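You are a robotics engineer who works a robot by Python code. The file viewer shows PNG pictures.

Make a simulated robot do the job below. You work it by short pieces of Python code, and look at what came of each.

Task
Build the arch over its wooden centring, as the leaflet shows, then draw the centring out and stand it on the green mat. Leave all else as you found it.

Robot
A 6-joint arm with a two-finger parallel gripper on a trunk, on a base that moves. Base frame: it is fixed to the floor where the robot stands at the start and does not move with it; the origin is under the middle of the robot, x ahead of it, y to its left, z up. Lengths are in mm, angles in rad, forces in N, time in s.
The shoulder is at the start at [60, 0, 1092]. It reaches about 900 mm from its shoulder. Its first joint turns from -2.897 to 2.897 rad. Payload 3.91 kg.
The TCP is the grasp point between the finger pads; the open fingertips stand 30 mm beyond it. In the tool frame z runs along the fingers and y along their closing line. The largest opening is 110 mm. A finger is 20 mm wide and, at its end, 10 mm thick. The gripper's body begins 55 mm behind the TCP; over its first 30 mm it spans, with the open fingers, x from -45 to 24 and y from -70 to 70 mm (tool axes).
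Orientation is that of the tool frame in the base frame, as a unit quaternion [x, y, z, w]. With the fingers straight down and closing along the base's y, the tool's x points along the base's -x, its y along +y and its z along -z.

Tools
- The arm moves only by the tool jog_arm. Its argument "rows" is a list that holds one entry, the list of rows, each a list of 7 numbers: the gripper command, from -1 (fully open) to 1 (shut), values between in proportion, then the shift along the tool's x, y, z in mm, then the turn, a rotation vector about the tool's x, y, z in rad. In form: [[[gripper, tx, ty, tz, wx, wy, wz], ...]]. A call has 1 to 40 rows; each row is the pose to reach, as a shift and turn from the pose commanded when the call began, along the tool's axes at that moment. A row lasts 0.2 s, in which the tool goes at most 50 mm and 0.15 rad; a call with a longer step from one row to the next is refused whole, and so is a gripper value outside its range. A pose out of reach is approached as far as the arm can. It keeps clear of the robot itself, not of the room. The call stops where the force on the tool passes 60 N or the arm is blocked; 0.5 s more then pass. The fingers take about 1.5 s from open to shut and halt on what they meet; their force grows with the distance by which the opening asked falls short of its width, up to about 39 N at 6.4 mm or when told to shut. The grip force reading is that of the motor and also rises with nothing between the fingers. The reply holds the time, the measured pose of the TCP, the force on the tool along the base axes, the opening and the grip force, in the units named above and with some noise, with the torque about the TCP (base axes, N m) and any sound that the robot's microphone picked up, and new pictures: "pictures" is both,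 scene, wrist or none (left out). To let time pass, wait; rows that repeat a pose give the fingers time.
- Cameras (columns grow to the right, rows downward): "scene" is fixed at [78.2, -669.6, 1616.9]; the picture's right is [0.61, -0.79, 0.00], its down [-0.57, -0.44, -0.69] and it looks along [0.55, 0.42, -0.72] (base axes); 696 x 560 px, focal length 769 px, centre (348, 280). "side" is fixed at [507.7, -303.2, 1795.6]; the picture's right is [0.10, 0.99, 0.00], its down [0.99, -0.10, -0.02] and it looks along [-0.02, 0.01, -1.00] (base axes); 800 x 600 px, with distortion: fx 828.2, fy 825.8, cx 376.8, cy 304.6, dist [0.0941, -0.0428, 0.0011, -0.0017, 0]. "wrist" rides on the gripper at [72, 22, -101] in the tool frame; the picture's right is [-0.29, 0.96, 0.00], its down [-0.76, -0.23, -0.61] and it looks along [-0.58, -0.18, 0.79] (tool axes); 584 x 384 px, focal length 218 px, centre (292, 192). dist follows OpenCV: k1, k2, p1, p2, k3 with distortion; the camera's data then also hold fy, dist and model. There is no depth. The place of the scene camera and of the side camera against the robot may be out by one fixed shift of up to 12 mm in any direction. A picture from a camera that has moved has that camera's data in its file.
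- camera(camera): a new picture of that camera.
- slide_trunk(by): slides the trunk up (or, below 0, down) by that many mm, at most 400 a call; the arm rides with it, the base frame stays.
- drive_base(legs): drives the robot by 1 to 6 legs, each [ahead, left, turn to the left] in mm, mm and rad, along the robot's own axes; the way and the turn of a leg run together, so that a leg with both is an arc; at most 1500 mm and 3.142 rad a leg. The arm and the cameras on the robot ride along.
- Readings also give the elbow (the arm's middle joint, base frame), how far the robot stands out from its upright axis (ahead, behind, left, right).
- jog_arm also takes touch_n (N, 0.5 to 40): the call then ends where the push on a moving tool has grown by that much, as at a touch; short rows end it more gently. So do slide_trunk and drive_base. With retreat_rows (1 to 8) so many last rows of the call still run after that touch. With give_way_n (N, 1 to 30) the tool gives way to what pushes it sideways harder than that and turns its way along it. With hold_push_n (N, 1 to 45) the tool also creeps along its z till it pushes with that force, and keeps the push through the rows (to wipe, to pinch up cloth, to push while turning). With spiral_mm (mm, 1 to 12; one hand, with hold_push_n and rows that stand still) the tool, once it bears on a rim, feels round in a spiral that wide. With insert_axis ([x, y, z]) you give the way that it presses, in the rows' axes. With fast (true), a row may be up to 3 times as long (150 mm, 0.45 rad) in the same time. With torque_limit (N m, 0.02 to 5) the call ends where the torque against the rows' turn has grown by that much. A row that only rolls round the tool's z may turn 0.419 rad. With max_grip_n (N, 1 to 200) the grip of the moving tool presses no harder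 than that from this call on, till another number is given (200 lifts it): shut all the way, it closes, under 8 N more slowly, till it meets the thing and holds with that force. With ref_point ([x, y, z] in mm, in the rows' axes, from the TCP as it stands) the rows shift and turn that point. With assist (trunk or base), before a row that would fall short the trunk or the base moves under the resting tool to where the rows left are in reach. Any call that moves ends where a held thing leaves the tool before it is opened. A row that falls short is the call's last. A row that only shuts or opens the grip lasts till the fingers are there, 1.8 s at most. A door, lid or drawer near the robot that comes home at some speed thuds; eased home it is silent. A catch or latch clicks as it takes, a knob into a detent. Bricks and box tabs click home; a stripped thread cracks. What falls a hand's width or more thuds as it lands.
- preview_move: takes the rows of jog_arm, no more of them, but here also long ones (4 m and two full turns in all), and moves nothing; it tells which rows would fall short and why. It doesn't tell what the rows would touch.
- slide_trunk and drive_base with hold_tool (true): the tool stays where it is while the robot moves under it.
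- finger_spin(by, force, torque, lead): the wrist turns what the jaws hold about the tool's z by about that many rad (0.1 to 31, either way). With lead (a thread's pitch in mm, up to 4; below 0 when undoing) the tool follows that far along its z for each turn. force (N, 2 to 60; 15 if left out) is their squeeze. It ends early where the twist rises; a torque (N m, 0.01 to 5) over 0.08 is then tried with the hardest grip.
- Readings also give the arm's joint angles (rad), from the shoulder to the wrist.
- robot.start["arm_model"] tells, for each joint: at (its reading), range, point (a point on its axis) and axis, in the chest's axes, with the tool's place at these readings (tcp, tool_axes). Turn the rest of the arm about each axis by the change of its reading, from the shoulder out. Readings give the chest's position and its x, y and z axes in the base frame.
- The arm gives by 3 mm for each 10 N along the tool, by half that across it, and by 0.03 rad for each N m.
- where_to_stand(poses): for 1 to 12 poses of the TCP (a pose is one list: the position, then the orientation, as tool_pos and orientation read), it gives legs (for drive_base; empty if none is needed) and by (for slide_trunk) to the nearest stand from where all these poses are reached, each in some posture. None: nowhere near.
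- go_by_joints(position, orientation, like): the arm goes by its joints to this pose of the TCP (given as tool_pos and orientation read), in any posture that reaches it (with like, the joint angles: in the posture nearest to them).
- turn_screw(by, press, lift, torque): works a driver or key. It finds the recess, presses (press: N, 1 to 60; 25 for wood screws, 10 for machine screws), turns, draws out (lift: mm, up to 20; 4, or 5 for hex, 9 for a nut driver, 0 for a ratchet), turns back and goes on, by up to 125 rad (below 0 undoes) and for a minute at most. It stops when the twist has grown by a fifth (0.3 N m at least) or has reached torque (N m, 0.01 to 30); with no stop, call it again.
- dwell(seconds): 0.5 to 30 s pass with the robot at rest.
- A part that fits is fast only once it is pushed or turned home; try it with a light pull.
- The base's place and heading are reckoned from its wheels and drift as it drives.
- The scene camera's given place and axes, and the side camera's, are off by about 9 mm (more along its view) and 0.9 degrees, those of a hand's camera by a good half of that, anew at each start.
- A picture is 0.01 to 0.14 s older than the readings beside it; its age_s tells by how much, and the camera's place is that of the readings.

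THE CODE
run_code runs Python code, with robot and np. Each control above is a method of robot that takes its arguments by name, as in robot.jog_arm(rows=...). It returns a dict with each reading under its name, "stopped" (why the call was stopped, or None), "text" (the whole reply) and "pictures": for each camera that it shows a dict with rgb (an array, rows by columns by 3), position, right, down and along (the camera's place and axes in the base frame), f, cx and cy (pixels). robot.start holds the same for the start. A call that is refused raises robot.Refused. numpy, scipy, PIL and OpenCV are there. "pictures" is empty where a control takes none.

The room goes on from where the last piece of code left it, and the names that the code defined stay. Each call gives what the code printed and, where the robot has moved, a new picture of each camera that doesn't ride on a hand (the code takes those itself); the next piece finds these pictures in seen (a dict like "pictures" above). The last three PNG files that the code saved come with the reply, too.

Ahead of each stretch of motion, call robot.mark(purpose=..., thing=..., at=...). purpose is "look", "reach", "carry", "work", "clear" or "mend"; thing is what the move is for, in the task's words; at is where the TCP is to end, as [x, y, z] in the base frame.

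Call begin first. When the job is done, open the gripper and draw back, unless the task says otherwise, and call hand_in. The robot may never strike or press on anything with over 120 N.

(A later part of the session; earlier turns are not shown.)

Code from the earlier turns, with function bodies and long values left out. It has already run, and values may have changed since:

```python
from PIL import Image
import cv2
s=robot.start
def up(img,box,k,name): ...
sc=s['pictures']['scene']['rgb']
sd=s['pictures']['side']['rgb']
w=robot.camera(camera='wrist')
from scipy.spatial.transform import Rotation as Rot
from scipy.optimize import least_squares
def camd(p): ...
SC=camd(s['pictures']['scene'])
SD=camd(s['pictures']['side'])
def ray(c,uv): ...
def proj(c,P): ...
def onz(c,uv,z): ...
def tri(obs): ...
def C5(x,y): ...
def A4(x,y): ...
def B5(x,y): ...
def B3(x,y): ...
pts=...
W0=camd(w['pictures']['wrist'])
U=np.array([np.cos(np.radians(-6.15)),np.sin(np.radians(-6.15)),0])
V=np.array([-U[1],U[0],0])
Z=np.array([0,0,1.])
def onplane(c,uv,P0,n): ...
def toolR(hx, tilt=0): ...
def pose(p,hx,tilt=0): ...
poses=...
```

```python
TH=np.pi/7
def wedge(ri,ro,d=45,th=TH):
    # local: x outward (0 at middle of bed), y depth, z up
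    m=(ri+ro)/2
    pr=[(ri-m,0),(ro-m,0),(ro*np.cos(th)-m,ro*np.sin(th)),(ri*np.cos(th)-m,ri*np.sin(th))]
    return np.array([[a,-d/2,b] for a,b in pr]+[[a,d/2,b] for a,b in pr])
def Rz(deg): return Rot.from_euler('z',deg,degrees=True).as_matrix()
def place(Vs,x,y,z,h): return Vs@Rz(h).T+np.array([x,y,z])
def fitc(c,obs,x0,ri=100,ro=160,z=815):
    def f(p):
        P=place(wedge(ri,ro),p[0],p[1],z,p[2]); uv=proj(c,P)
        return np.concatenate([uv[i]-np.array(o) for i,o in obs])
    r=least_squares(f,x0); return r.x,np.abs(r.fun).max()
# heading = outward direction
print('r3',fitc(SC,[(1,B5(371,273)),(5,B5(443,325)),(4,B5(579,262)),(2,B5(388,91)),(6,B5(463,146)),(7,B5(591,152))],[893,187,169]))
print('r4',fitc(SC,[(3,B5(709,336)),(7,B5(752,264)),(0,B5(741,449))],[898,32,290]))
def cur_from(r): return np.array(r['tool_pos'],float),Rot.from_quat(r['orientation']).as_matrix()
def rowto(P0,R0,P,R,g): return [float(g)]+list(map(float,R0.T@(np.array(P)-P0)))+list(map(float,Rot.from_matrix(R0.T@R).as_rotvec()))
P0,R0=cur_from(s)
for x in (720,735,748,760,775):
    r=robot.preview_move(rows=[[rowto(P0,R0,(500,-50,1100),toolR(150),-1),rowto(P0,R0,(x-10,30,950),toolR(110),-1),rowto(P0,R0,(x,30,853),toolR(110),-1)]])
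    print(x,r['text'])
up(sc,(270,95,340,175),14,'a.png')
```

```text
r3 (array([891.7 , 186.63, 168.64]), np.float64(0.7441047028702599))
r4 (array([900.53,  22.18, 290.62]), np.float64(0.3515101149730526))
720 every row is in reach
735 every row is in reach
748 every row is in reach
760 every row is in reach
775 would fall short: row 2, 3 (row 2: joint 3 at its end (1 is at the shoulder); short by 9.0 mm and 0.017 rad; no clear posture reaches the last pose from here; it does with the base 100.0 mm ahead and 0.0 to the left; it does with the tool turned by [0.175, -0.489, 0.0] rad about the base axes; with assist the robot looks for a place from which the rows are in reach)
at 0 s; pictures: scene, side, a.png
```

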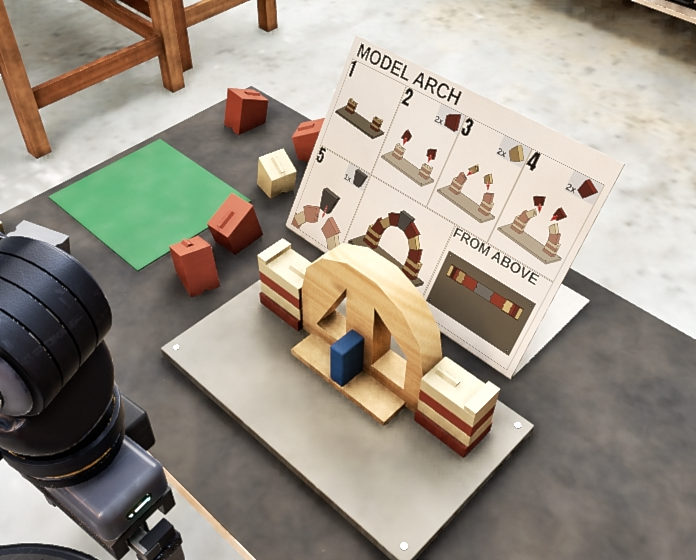

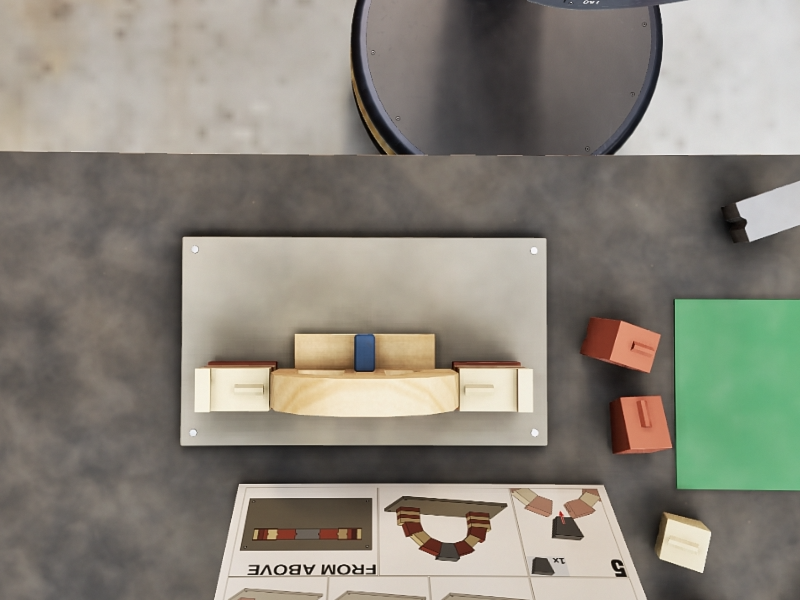

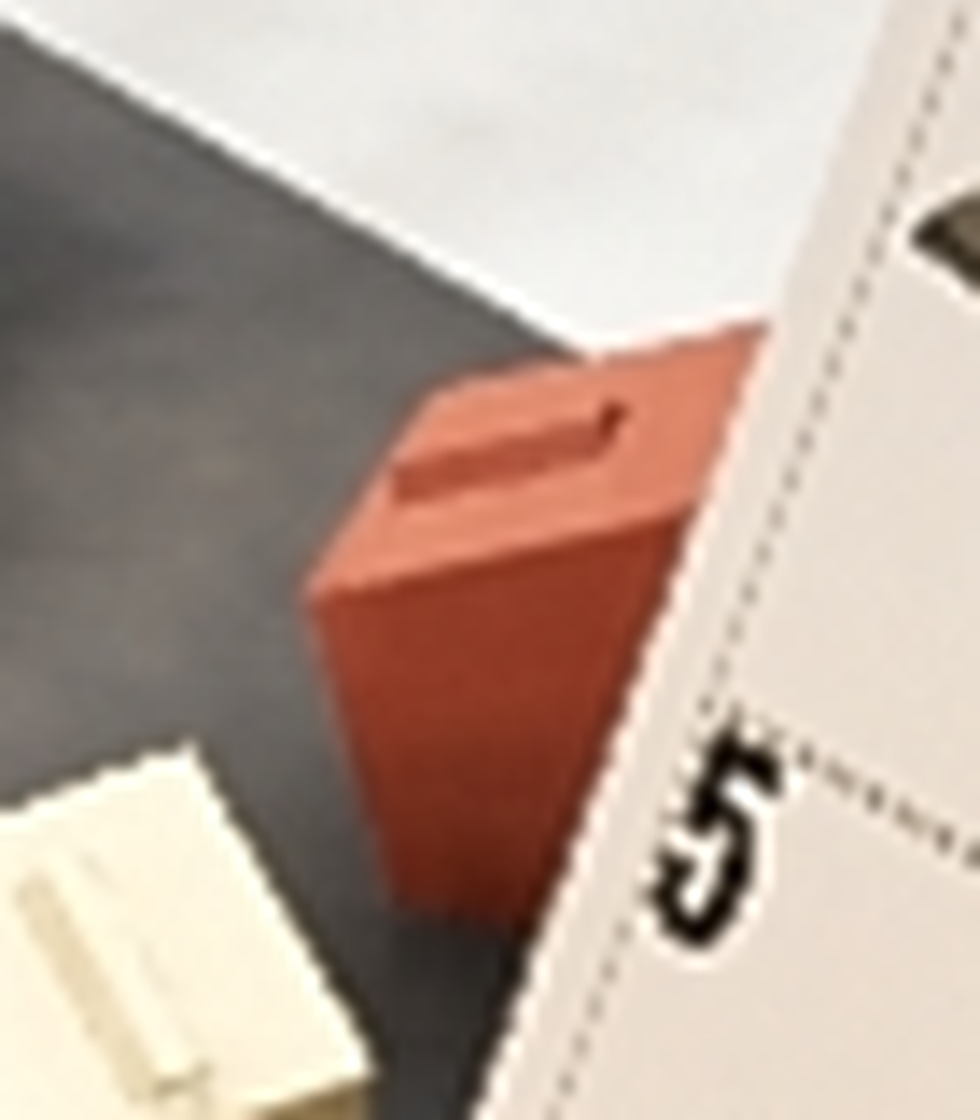

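```python
LOG=[]; VIEWS=[]
def show(r):
    print({k:r.get(k) for k in ('stopped','clock','tool_pos','orientation','wrist_force','moment','finger_gap','finger_force','joint angles','chest position','robot x, y, heading')})
def snap(tag,r=None):
    d=dict(tag=tag,r=r)
    for c in ('wrist','scene','side'):
        p=robot.camera(camera=c)['pictures'][c]; d[c]=p['rgb']
        if c=='wrist': d['wc']=camd(p)
    VIEWS.append(d); return d
v0=snap('start',s)
robot.mark(purpose='reach',thing='first red stone',at=[314,-394,1126])
r=robot.drive_base(legs=[[150,0,0]])
print(r['text'])
v=snap('drove',r); print(v['wc']['pos'],v['wc']['R'])
up(v['wrist'],(0,0,584,384),2,'a.png')
```

```text
clock: 1.4
tool_pos: [313.8, -394.4, 1125.9]
orientation: [0.002, 1.0, 0.001, 0.0]
wrist_force: [0.6, -1.1, -0.8]
moment: [0.03, 0.0, 0.01]
finger_gap: 110.0
finger_force: 0.0
joint angles: [1.312, 0.33, 0.0, 1.501, 0.0, 1.311, -1.311]
elbow: [234.8, -87.9, 1447.3]
trunk travel left (down, up): [-532.0, 58.0]
robot x, y, heading: [151.4, 2.4, -0.002]
stands out: [296.0, 296.0, 296.0, 463.0]
chest position: [150.6, -0.4, 1092.4]
chest axes: [[1.0, -0.0017, 0.0007], [0.0017, 1.0, 0.0003], [-0.0007, -0.0003, 1.0]]
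[ 241.4 -371.2 1226.4] [[ 0.29  0.96  0.  ]
 [ 0.76 -0.23  0.61]
 [ 0.58 -0.18 -0.79]]
at 1 s; pictures: scene, side, a.png
```

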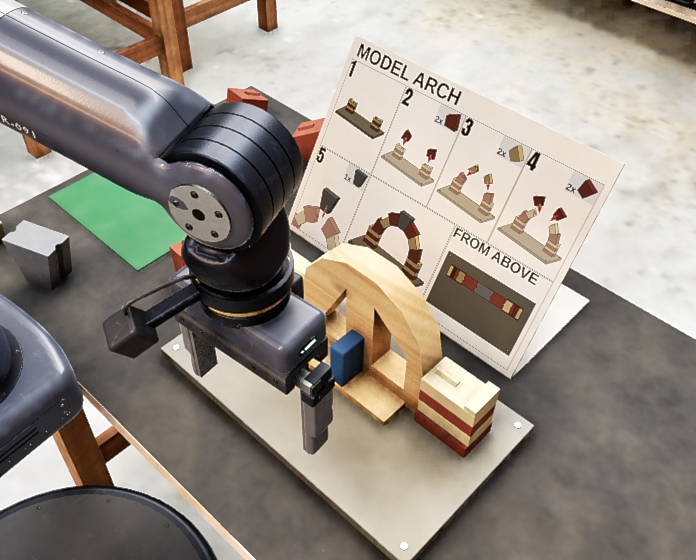

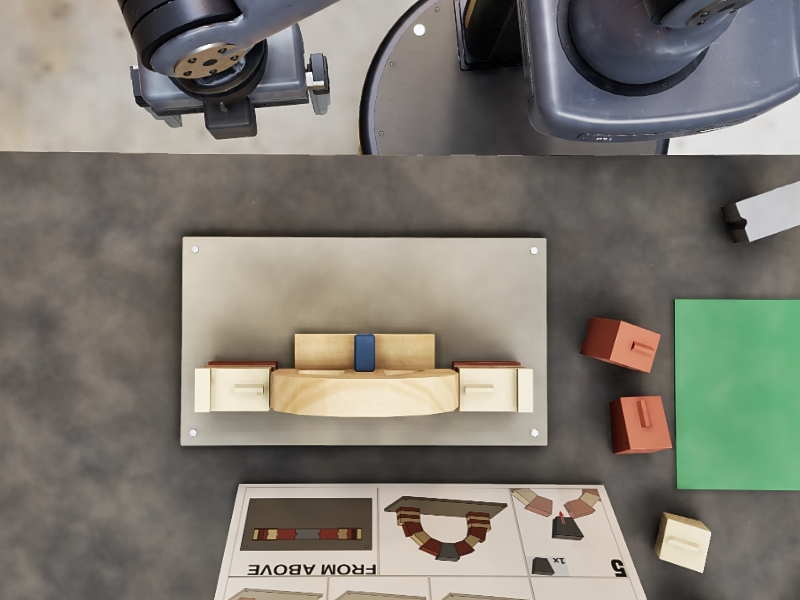

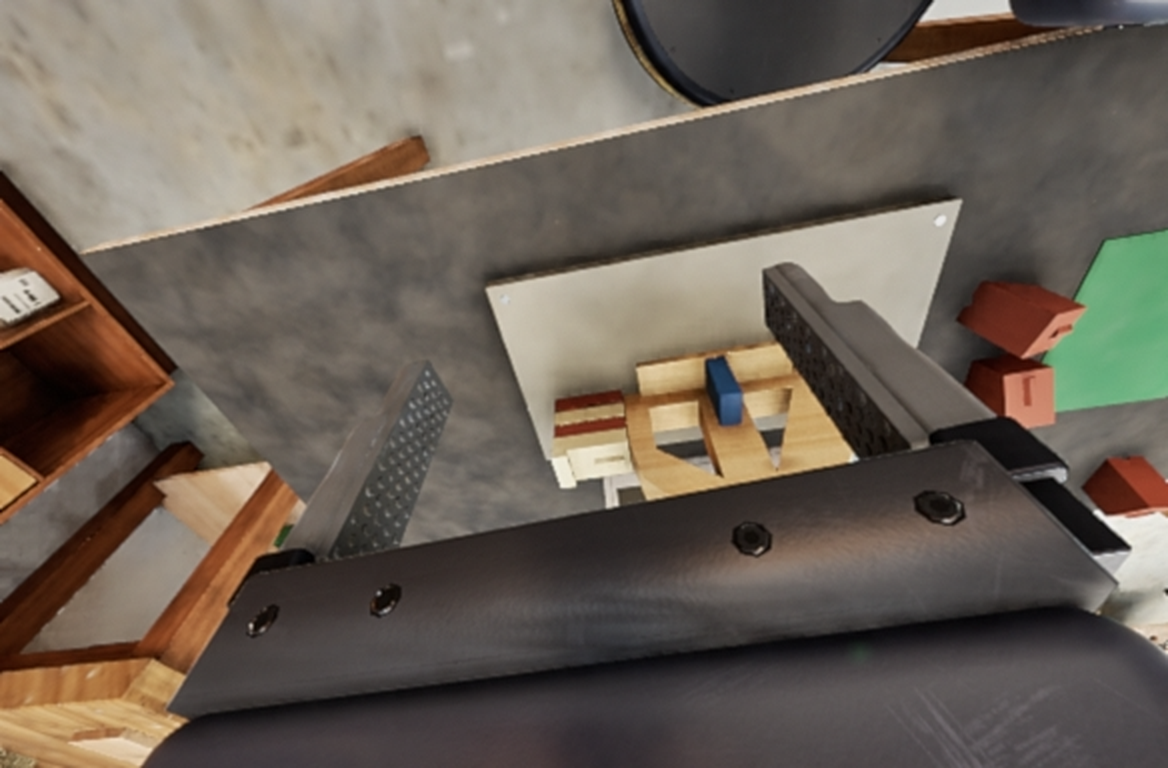

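```python
from PIL import ImageDraw
def overlay(img,c,segs,box,k,name=None,pts=()):
    im=Image.fromarray(img).crop(box); im=im.resize((im.width*k,im.height*k),Image.LANCZOS); d=ImageDraw.Draw(im)
    for a,b in segs:
        if min((np.array([a,b])-c['pos'])@c['R'][2])<10: continue
        uv=(proj(c,[a,b])-np.array(box[:2]))*k; d.line([tuple(uv[0]),tuple(uv[1])],fill=(0,255,255),width=1)
    for p in pts:
        q=(np.array(p)-np.array(box[:2]))*k; d.ellipse([q[0]-1.5,q[1]-1.5,q[0]+1.5,q[1]+1.5],fill=(255,0,255))
    if name: im.save(name)
    return im
def boxV(x0,x1,y0,y1,z0,z1):
    pr=[(x0,z0),(x1,z0),(x1,z1),(x0,z1)]
    return np.array([[a,y0,b] for a,b in pr]+[[a,y1,b] for a,b in pr],float)
def prismE(Vs):
    n=len(Vs)//2; E=[]
    for i in range(n): E+=[(Vs[i],Vs[(i+1)%n]),(Vs[n+i],Vs[n+(i+1)%n]),(Vs[i],Vs[n+i])]
    return E
P,R=cur_from(r)
segs=[]
for b in (boxV(-10,10,55,65,-55,30),boxV(-10,10,-65,-55,-55,30),boxV(-45,24,-70,70,-85,-55),boxV(60,95,7,40,-130,-92),boxV(-45,45,-45,45,-205,-204)):
    segs+=prismE(b@R.T+P)
overlay(v['scene'],SC,segs,(90,90,360,470),4,'a.png')
overlay(v['side'],SD,segs,(100,0,360,160),5,'b.png')
overlay(v['wrist'],v['wc'],segs[:36],(100,100,584,330),3,'c.png')
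```

```text
at 1 s; pictures: a.png, b.png, c.png
```

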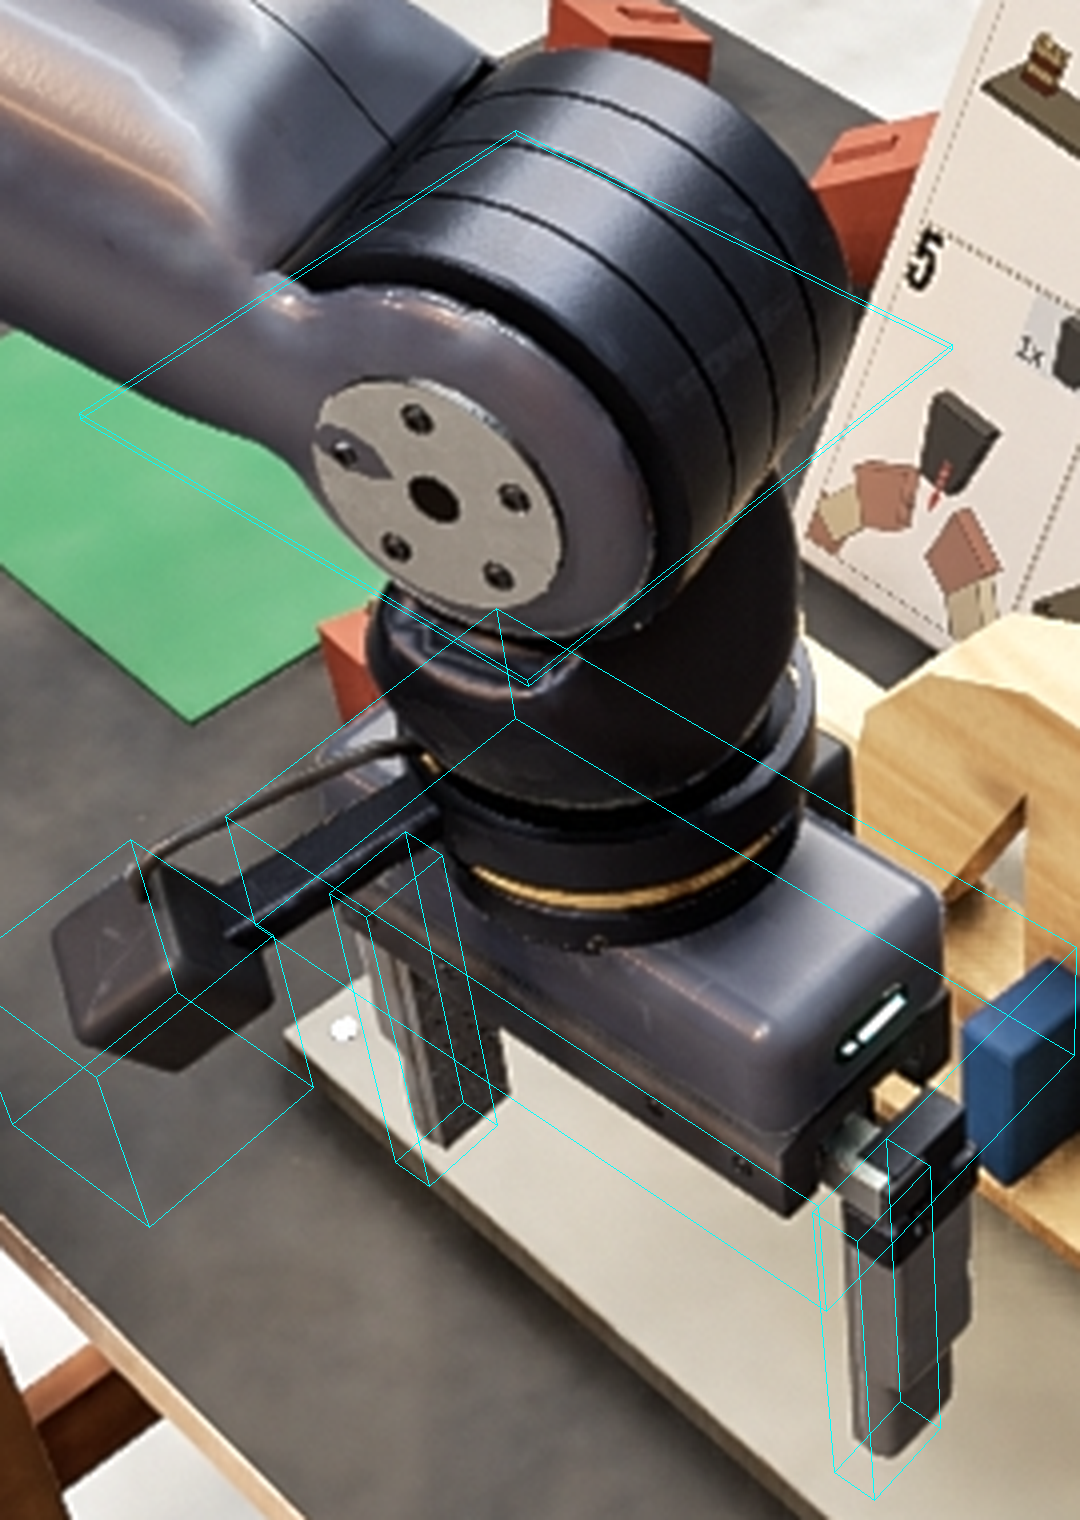

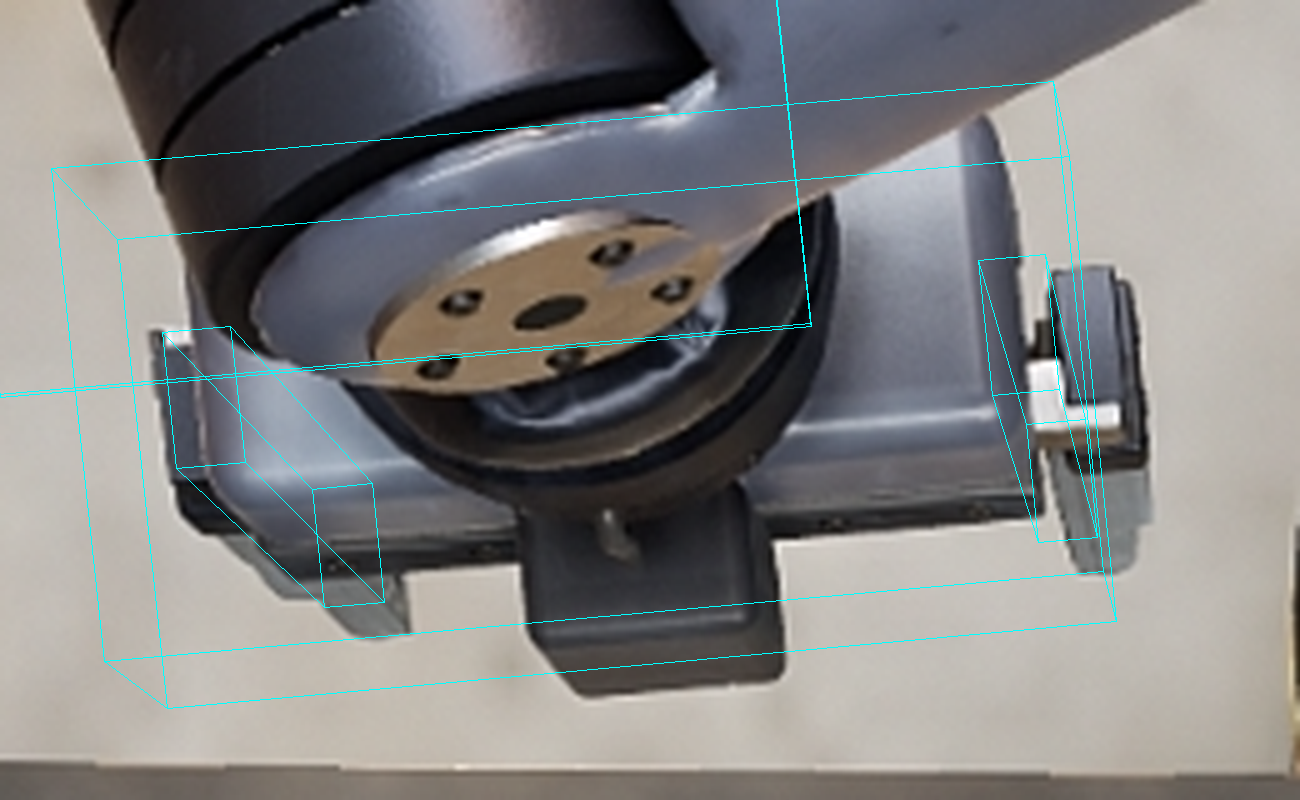

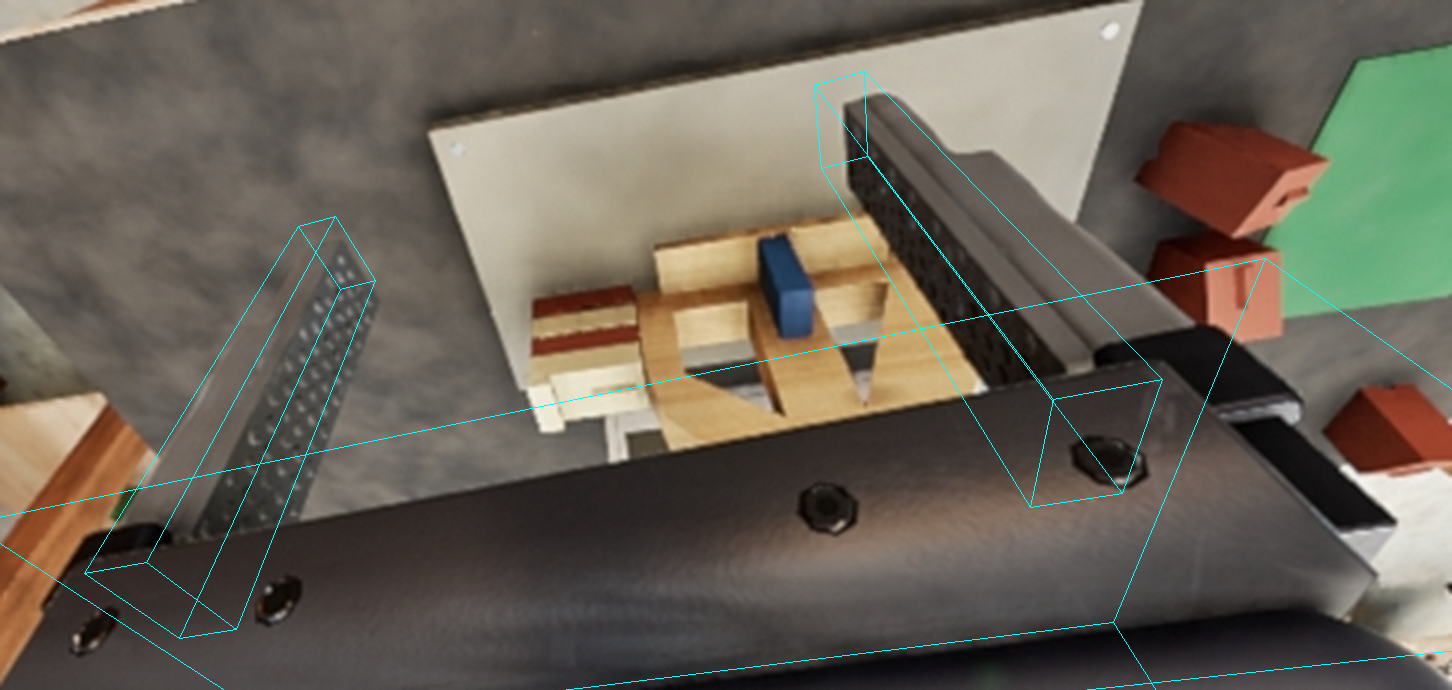

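```python
G=lambda op: float(np.clip(1-2*op/110,-1,1))
ST=dict(P=np.array([313.8,-393.6,1125.8]),R=toolR(179.9),q=np.array([313.8,-393.6,1125.8,179.9,0,110.]))
def plan(wps,v=200,w=38,sm=0.5):
    # wps: list of (x,y,z,hx,tilt,opening[,speed])
    Q=[ST['q'].copy()];Q[0][:3]=ST['P'];T=[0]
    for wp in wps:
        q=np.array(wp[:6],float); vv=wp[6] if len(wp)>6 else v
        d=q-Q[-1]; T.append(T[-1]+max(np.linalg.norm(d[:3])/vv,np.hypot(d[3],d[4])/w,0.02)); Q.append(q)
    Q=np.array(Q);n=int(np.ceil((T[-1]+sm)/0.2-1e-9));out=[]
    for i in range(1,n+1):
        t=(T[-1]+sm)*i/n; tt=np.linspace(t-sm,t,41)
        out.append([np.interp(tt,T,Q[:,j]).mean() for j in range(6)])
    return np.array(out)
def rows_of(path): return [rowto(ST['P'],ST['R'],q[:3],toolR(q[3],q[4]),G(q[5])) for q in path]
def run(path,k=0.3,quiet=False,**kw):
    r=robot.jog_arm(rows=[rows_of(path)],**kw)
    Pm,Rm=cur_from(r); q=np.array(path[-1],float)
    P,R=q[:3].copy(),toolR(q[3],q[4])
    dP=Pm-P; dR=Rot.from_matrix(Rm@R.T).as_rotvec()
    LOG.append((q,r))
    if r['stopped']: ST['P']=Pm; ST['R']=Rot.from_rotvec(dR*(1 if np.linalg.norm(dR)>0.02 else 0)).as_matrix()@R
    else: ST['P']=P+k*dP; ST['R']=Rot.from_rotvec(k*dR).as_matrix()@R
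    ST['q']=q
    print('stopped:',r['stopped'],'| t',r['clock'],'pos',Pm,'dP',dP,'dR(deg)',np.degrees(dR),'F',r['wrist_force'],'M',r['moment'],'gap',r['finger_gap'],r['finger_force'],'q',r['joint angles'],'chest z',r['chest position'][2])
    ex=[l for l in r['text'].split('\n') if l.split(':')[0] not in ('clock','tool_pos','orientation','wrist_force','moment','finger_gap','finger_force','joint angles','elbow','trunk travel left (down, up)','robot x, y, heading','stands out','chest position','chest axes')]
    if ex: print('   ',ex)
    return r
def prev(path): 
    t=robot.preview_move(rows=[rows_of(path)])['text']; print(len(path),'rows:',t); return t
robot.mark(purpose='reach',thing='first red stone',at=[562,-30,950])
p=plan([(470,-200,1075,218,0,95)]); 
r=run(p); v=snap('mid1',r); up(v['wrist'],(0,0,584,384),2,'a.png'); print(v['wc']['pos'])
p=plan([(545,-60,1020,245,0,80),(562,-30,950,248,0,75)])
r=run(p); v=snap('above_r1',r); up(v['wrist'],(0,0,584,384),2,'b.png'); print(v['wc']['pos'])
```

```text
stopped: None | t 3.8 pos [ 471.7 -201.3 1075.3] dP [ 1.7 -1.3  0.3] dR(deg) [-0.25  0.03 -0.08] F [-0.4, -0.9, 0.0] M [-0.01, 0.01, 0.0] gap 95.5 0.1 q [0.653, 0.19, 0.0, 1.838, -0.003, 1.112, -1.316] chest z 1092.2
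    ["joints allow a turn about the tool's z of: [4.189, -1.571]"]
[ 401.  -226.6 1176. ]
stopped: None | t 6.6 pos [563.  -28.6 950.4] dP [1.  1.4 0.4] dR(deg) [ 0.16 -0.03 -0.02] F [-0.5, 0.4, -0.3] M [-0.02, -0.05, 0.01] gap 77.0 0.0 q [0.082, 0.504, 0.0, 1.906, 0.003, 0.733, -1.272] chest z 1092.2
    ["joints allow a turn about the tool's z of: [4.189, -1.745]"]
[ 516.   -88.3 1052. ]
at 7 s; pictures: scene, side, a.png, b.png
```

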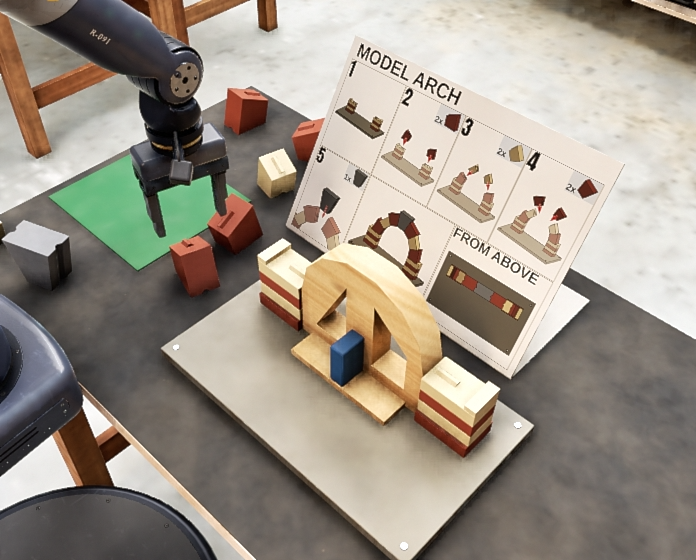

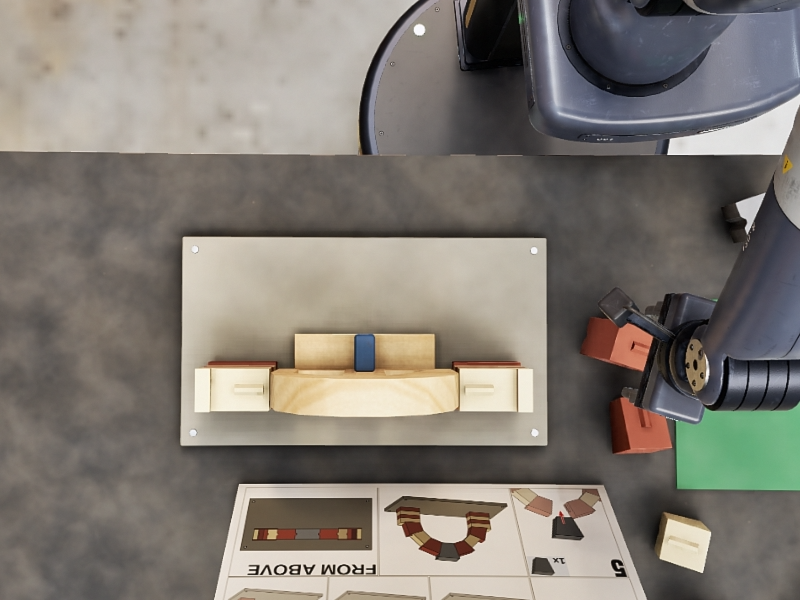

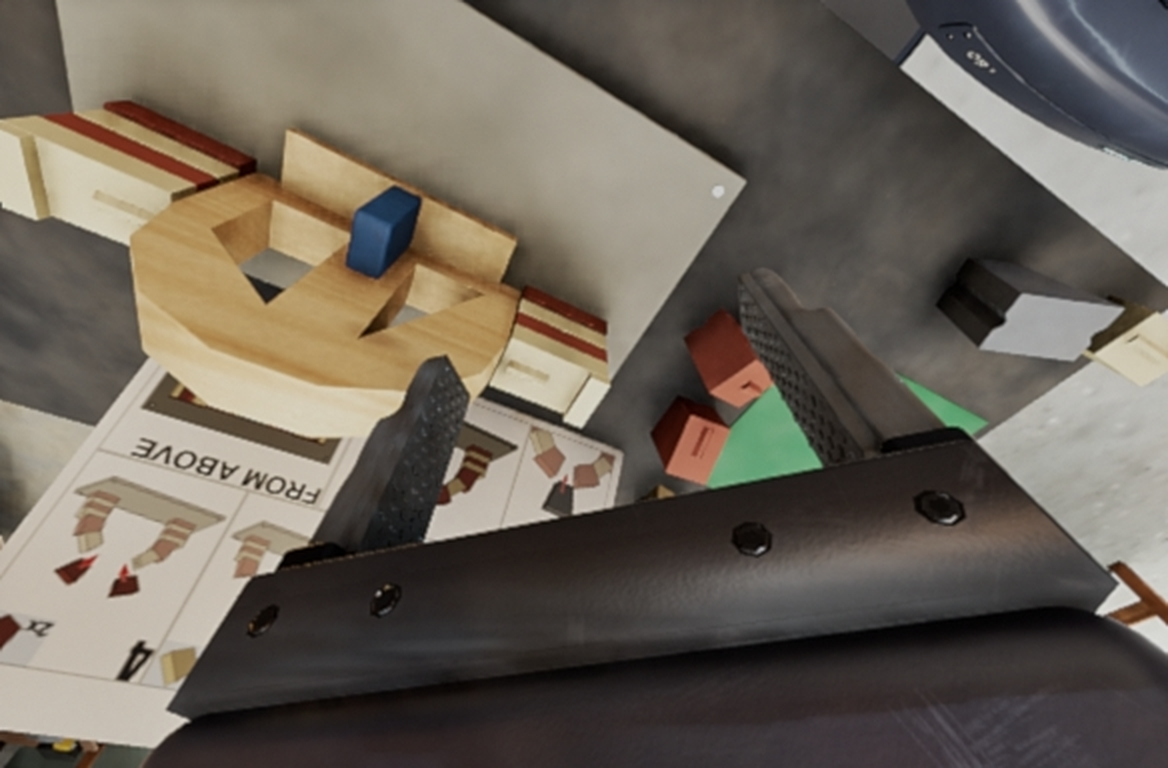

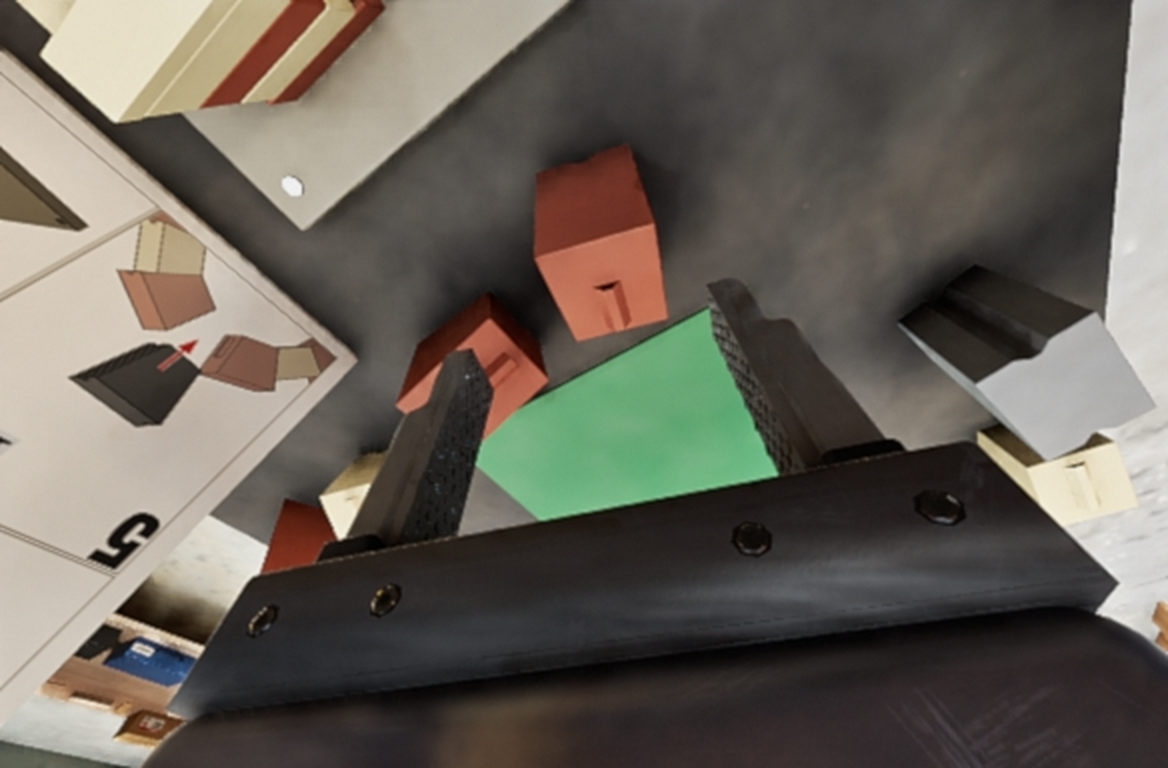

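```python
from scipy.ndimage import map_coordinates
from scipy.spatial import ConvexHull
# nominal mount
Ms=[];ps=[]
for v in VIEWS:
    P,R=cur_from(v['r']); Ms.append(R.T@v['wc']['R'].T); ps.append(R.T@(v['wc']['pos']-P))
print(np.array(ps)); MR=Rot.from_matrix(Ms).mean().as_matrix(); print(np.degrees([Rot.from_matrix(m@MR.T).as_rotvec() for m in Ms]))
MP=np.array([72,22,-101.])
def toolpose0(v):
    P,R=cur_from(v['r']); R2=v['wc']['R'].T@MR.T
    R=Rot.from_matrix([R,R2]).mean().as_matrix(); P2=v['wc']['pos']-R@MP
    return (P+P2)/2,R
PAR={};SIG={};PRI={}
def par(n,val,sig):
    PAR[n]=np.atleast_1d(np.array(val,float)).copy();PRI[n]=PAR[n].copy();SIG[n]=np.ones(len(PAR[n]))*np.array(sig,float)
par('scene',np.zeros(6),[12]*3+[1]*3);par('side',np.zeros(6),[12]*3+[1]*3);par('mount',np.zeros(6),[4]*3+[.5]*3)
VI={}
def addview(v):
    VI[v['tag']]=v; v['T0']=toolpose0(v); par('v_'+v['tag'],np.zeros(6),[.5]*3+[.08]*3)
for v in VIEWS: addview(v)
rv=lambda a: Rot.from_rotvec(np.radians(a)).as_matrix()
def toolpose(p,tag):
    P,R=VI[tag]['T0'];d=p['v_'+tag]; return P+d[:3],rv(d[3:])@R
def getcam(p,tag,cam):
    if cam=='wrist':
        P,R=toolpose(p,tag);m=p['mount']
        return dict(pos=P+R@(MP+m[:3]),R=(R@rv(m[3:])@MR).T,K=W0['K'],dist=W0['dist'])
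    c=SC if cam=='scene' else SD; d=p[cam]
    return dict(pos=c['pos']+d[:3],R=(rv(d[3:])@c['R'].T).T,K=c['K'],dist=c['dist'])
def proj(c,P):
    q=(np.atleast_2d(np.array(P,float))-c['pos'])@c['R'].T; x=q[:,0]/q[:,2];y=q[:,1]/q[:,2]
    k1,k2,p1,p2,_=c['dist']
    if k1:
        r2=x*x+y*y;f=1+k1*r2+k2*r2*r2; x,y=x*f+2*p1*x*y+p2*(r2+2*x*x),y*f+p1*(r2+2*y*y)+2*p2*x*y
    return np.stack([c['K'][0,0]*x+c['K'][0,2],c['K'][1,1]*y+c['K'][1,2]],1)
H=lambda x,y:(x/2,y/2)
tracks={k:[('start','scene',a),('start','side',b)] for k,(a,b) in pts.items()}
def add(k,tag,uv,cam='wrist'): tracks.setdefault(k,[]).append((tag,cam,uv))
add('screwNL','drove',H(939.5,220.5));add('screwNR','drove',H(505,299.5));add('screwNL','mid1',H(718,191.5))
add('footNR','drove',H(637,366));add('footNR','mid1',H(286,130));add('footNL','mid1',H(517,243))
add('r1_top_hi_near','above_r1',H(655,222));add('r1_top_hi_far','above_r1',H(534,258));add('r1_top_lo_near','above_r1',H(668,318));add('r1_top_lo_far','above_r1',H(576,341));add('r1_bot_near','above_r1',H(628,144));add('r1_bot_far','above_r1',H(537,173))
add('r1_bot_far','mid1',H(685,340));add('r1_bot_near','mid1',H(722,309));add('r1_bot_far','drove',H(958,319));add('r1_top_lo_near','drove',H(1086,307))
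add('Lpier_out_near','above_r1',H(116,123));add('Lpier_out_far','above_r1',H(40,54));add('Lpier_out_far','mid1',H(581,428))
add('screwFL','above_r1',H(292,186));add('screwFL','start',A4(1459,531),'side')
add('r2_bot_nearR','above_r1',H(488,293));add('r2_hi_R','above_r1',H(396,405))
add('leafBL','above_r1',H(358,359));add('leafBL','start',(604.3,485),'side');add('leafBL','start',B5(680,778),'scene')
add('matNR','drove',H(1104,240));add('matNR','start',B3(345,417),'side');add('matNR','start',(138,270.3),'scene')
# finger tip inner corners (tool frame)
fobs=[('drove','scene',(90+445/4,90+1148/4),(10,55,30)),('drove','scene',(90+510/4,90+1097/4),(-10,55,30)),
('drove','wrist',(100+845/3,100+104/3),(10,55,30)),('drove','wrist',(100+849/3,100+185/3),(-10,55,30)),('drove','wrist',(100+341/3,100+240/3),(10,-55,30)),('drove','wrist',(100+380/3,100+302/3),(-10,-55,30)),
('drove','side',(100+410/5,632/5),(-10,-55,30))]
def solve(names,resfun,**kw):
    def unpack(x):
        p=dict(PAR);i=0
        for n in names: k=len(PAR[n]);p[n]=x[i:i+k];i+=k
        return p
    def f(x):
        p=unpack(x); return np.concatenate([resfun(p)]+[(p[n]-PRI[n])/SIG[n] for n in names])
    r=least_squares(f,np.concatenate([PAR[n] for n in names]),**kw); PAR.update(unpack(r.x)); return r
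def res0(p):
    o=[];cams={}
    def gc(t,c):
        if (t,c) not in cams: cams[t,c]=getcam(p,t,c)
        return cams[t,c]
    for k,ob in tracks.items():
        P,_=tri([(gc(t,c),uv) for t,c,uv in ob])
        for t,c,uv in ob: o.append((proj(gc(t,c),P)[0]-uv)/0.5)
    for t,c,uv,X in fobs:
        P,R=toolpose(p,t); o.append((proj(gc(t,c),P+R@X)[0]-uv)/1.0)
    return np.concatenate(o)
rr=solve(['scene','side','mount','v_drove','v_mid1','v_above_r1'],res0)
print(np.sqrt((rr.fun**2).mean()),np.abs(rr.fun).max())
for k in PAR: print(k,PAR[k])
print(res0(PAR)[-14:])
TP={k:tri([(getcam(PAR,t,c),uv) for t,c,uv in ob])[0] for k,ob in tracks.items()}
for k in TP: print(k,TP[k])
```

```text
[[  71.35   23.96 -101.55]
 [  72.49   23.11 -100.45]
 [  71.64   23.18 -100.55]
 [  72.68   21.25 -101.79]]
[[ 0.13 -0.02 -0.09]
 [ 0.05  0.02  0.  ]
 [-0.15 -0.05 -0.04]
 [-0.02  0.05  0.12]]
6.905980213183357 72.80697140154672
scene [-11.75   9.71  15.17  -1.03  -0.28  -0.41]
side [40.15 13.52  1.11 -1.12  2.9  -0.37]
mount [ 4.9   2.08  8.41  1.   -0.32  1.02]
v_start [0. 0. 0. 0. 0. 0.]
v_drove [1.43 2.57 3.38 0.55 0.04 0.56]
v_mid1 [-0.15 -2.94 -1.1   0.12  0.25 -0.14]
v_above_r1 [-1.32  0.33 -2.32 -0.13 -0.77 -0.46]
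[-0.45  5.88 -0.29  3.54 -2.16  2.61 -1.25  3.43  2.17  2.04  2.82  2.22  0.87 -4.91]
screwNL [ 440.91 -116.79  841.97]
screwNR [ 396.82 -501.82  845.67]
screwFR [ 605.23 -525.25  846.32]
footNL [ 522.86 -241.13  853.06]
footNR [ 504.81 -398.16  853.57]
Lpier_out_near [ 577.1  -145.75  937.61]
Lpier_out_far [ 609.03 -158.57  932.32]
Llip_in_near [ 570.98 -161.38  926.75]
Llip_in_far [ 615.01 -167.    927.99]
Lpier_in_near [ 564.99 -221.18  918.64]
Rpier_in_near [ 542.36 -421.41  920.91]
Rpier_in_far [ 586.78 -425.61  919.8 ]
Rpier_out_near [ 533.8  -496.38  928.91]
Rpier_out_far [ 579.01 -501.23  928.48]
Rlip_in_near [ 535.54 -480.95  928.68]
Rlip_in_far [ 580.87 -485.61  928.77]
matFR [725.56  11.98 832.84]
r1_top_hi_near [529.3  -41.86 894.99]
r1_top_hi_far [570.77 -56.86 890.09]
r1_top_lo_near [550.31   6.28 867.28]
r1_top_lo_far [590.35 -10.5  868.64]
r1_bot_near [524.01 -57.17 827.03]
r1_bot_far [563.42 -73.71 827.2 ]
r2_lo_L [617.85  -2.79 869.81]
r2_lo_R [615.16 -46.13 870.05]
r2_hi_L [671.06  -6.35 895.47]
r2_hi_R [669.11 -47.37 890.56]
r2_bot_nearR [623.17 -46.74 828.79]
r2_bot_farR [680.28 -52.82 831.63]
c1_a [760.68  21.9  893.66]
c1_b [801.94   6.7  893.9 ]
c1_c [788.76 -30.27 874.75]
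c1_d [747.86 -15.5  874.92]
c1_bot [749.08  -7.21 833.51]
screwFL [ 647.41 -138.65  835.03]
leafBL [714.7  -67.31 831.62]
matNR [513.3   40.61 826.91]
at 7 s; pictures: none, as the robot has not moved
```

```python
for k in ('Lpier_out_near','Lpier_out_far'): tracks[k]=[o for o in tracks[k] if o[0]!='above_r1']
for k in PAR: PAR[k]=PRI[k].copy()
rr=solve(['scene','side','mount','v_drove','v_mid1','v_above_r1'],res0,loss='soft_l1',f_scale=1.5)
print(np.sqrt((rr.fun**2).mean()),np.abs(rr.fun).max())
for k in PAR: print(k,PAR[k])
print(res0(PAR)[-14:])
TP={k:tri([(getcam(PAR,t,c),uv) for t,c,uv in ob])[0] for k,ob in tracks.items()}
for k in TP: print(k,TP[k],np.array([np.linalg.norm(proj(getcam(PAR,t,c),TP[k])[0]-uv) for t,c,uv in tracks[k]]))
```

```text
0.5121103363570589 2.0209107702378466
scene [-11.82  -0.65  -2.33  -0.2   -0.49   0.01]
side [ -3.67 -10.67  -6.32   0.51   0.26  -0.01]
mount [ 1.48 -3.71  8.08 -0.52  0.28 -0.13]
v_start [0. 0. 0. 0. 0. 0.]
v_drove [ 0.15  0.03  0.14  0.01 -0.02 -0.01]
v_mid1 [-0.29  0.02 -0.11 -0.01  0.04  0.  ]
v_above_r1 [ 0.15 -0.03 -0.02  0.   -0.02  0.01]
[-0.26  1.28  0.36 -0.89 -0.46 -0.57 -0.22  0.97  0.09 -0.63  0.69  0.62 -0.01 -0.36]
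screwNL [ 439.27 -111.99  835.62] [0.2  0.32 0.29 0.34]
screwNR [ 398.28 -499.5   834.53] [0.43 0.17 0.15]
screwFR [ 606.29 -521.34  834.9 ] [0.1  0.11]
footNL [ 523.38 -236.29  843.51] [0.23 0.21 0.3 ]
footNR [ 506.5  -395.1   843.88] [0.53 0.06 0.37 0.17]
Lpier_out_near [ 568.17 -145.28  923.78] [0.04 0.05]
Lpier_out_far [ 612.51 -150.41  923.96] [0.21 0.17 0.28]
Llip_in_near [ 566.8  -160.38  922.34] [0.13 0.15]
Llip_in_far [ 611.14 -165.33  923.07] [0.02 0.02]
Lpier_in_near [ 561.31 -220.11  913.59] [0.02 0.02]
Rpier_in_near [ 539.54 -420.    914.17] [0.27 0.3 ]
Rpier_in_far [ 583.85 -423.98  913.13] [0.25 0.28]
Rpier_out_near [ 531.14 -494.62  921.54] [0.08 0.09]
Rpier_out_far [ 576.09 -499.32  921.34] [0.17 0.19]
Rlip_in_near [ 532.77 -479.31  921.52] [0.1  0.11]
Rlip_in_far [ 577.84 -483.82  921.82] [0.29 0.32]
matFR [729.27  24.13 820.7 ] [0.27 0.38]
r1_top_hi_near [528.4  -38.2  888.56] [0.82 0.48 0.9 ]
r1_top_hi_far [569.73 -54.16 886.91] [0.11 0.37 0.44]
r1_top_lo_near [548.71  11.1  863.2 ] [0.47 0.42 0.37 0.36]
r1_top_lo_far [589.46  -5.86 864.03] [0.23 0.11 0.41]
r1_bot_near [522.59 -51.76 821.23] [0.46 0.2  0.26 0.5 ]
r1_bot_far [562.42 -67.98 822.04] [0.63 0.85 0.62 0.45 1.01]
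r2_lo_L [616.57   3.72 862.5 ] [0.05 0.06]
r2_lo_R [613.83 -40.46 862.75] [0.18 0.23]
r2_hi_L [669.88   0.46 888.17] [0.23 0.31]
r2_hi_R [666.98 -43.48 888.35] [0.35 0.57 0.61]
r2_bot_nearR [623.73 -40.76 821.91] [0.45 0.36 0.48]
r2_bot_farR [682.29 -43.71 820.81] [0.14 0.18]
c1_a [762.96  32.77 883.57] [0.26 0.38]
c1_b [806.1   18.73 882.41] [0.11 0.16]
c1_c [792.87 -19.13 863.  ] [0.01 0.02]
c1_d [750.25  -5.38 864.46] [0.15 0.21]
c1_bot [753.65   5.18 820.67] [0.28 0.39]
screwFL [ 647.46 -134.05  835.74] [0.27 0.19]
leafBL [716.5  -59.71 823.53] [0.52 0.47 0.25]
matNR [511.34  46.72 822.19] [0.38 0.22 0.47]
at 7 s; pictures: none, as the robot has not moved
```

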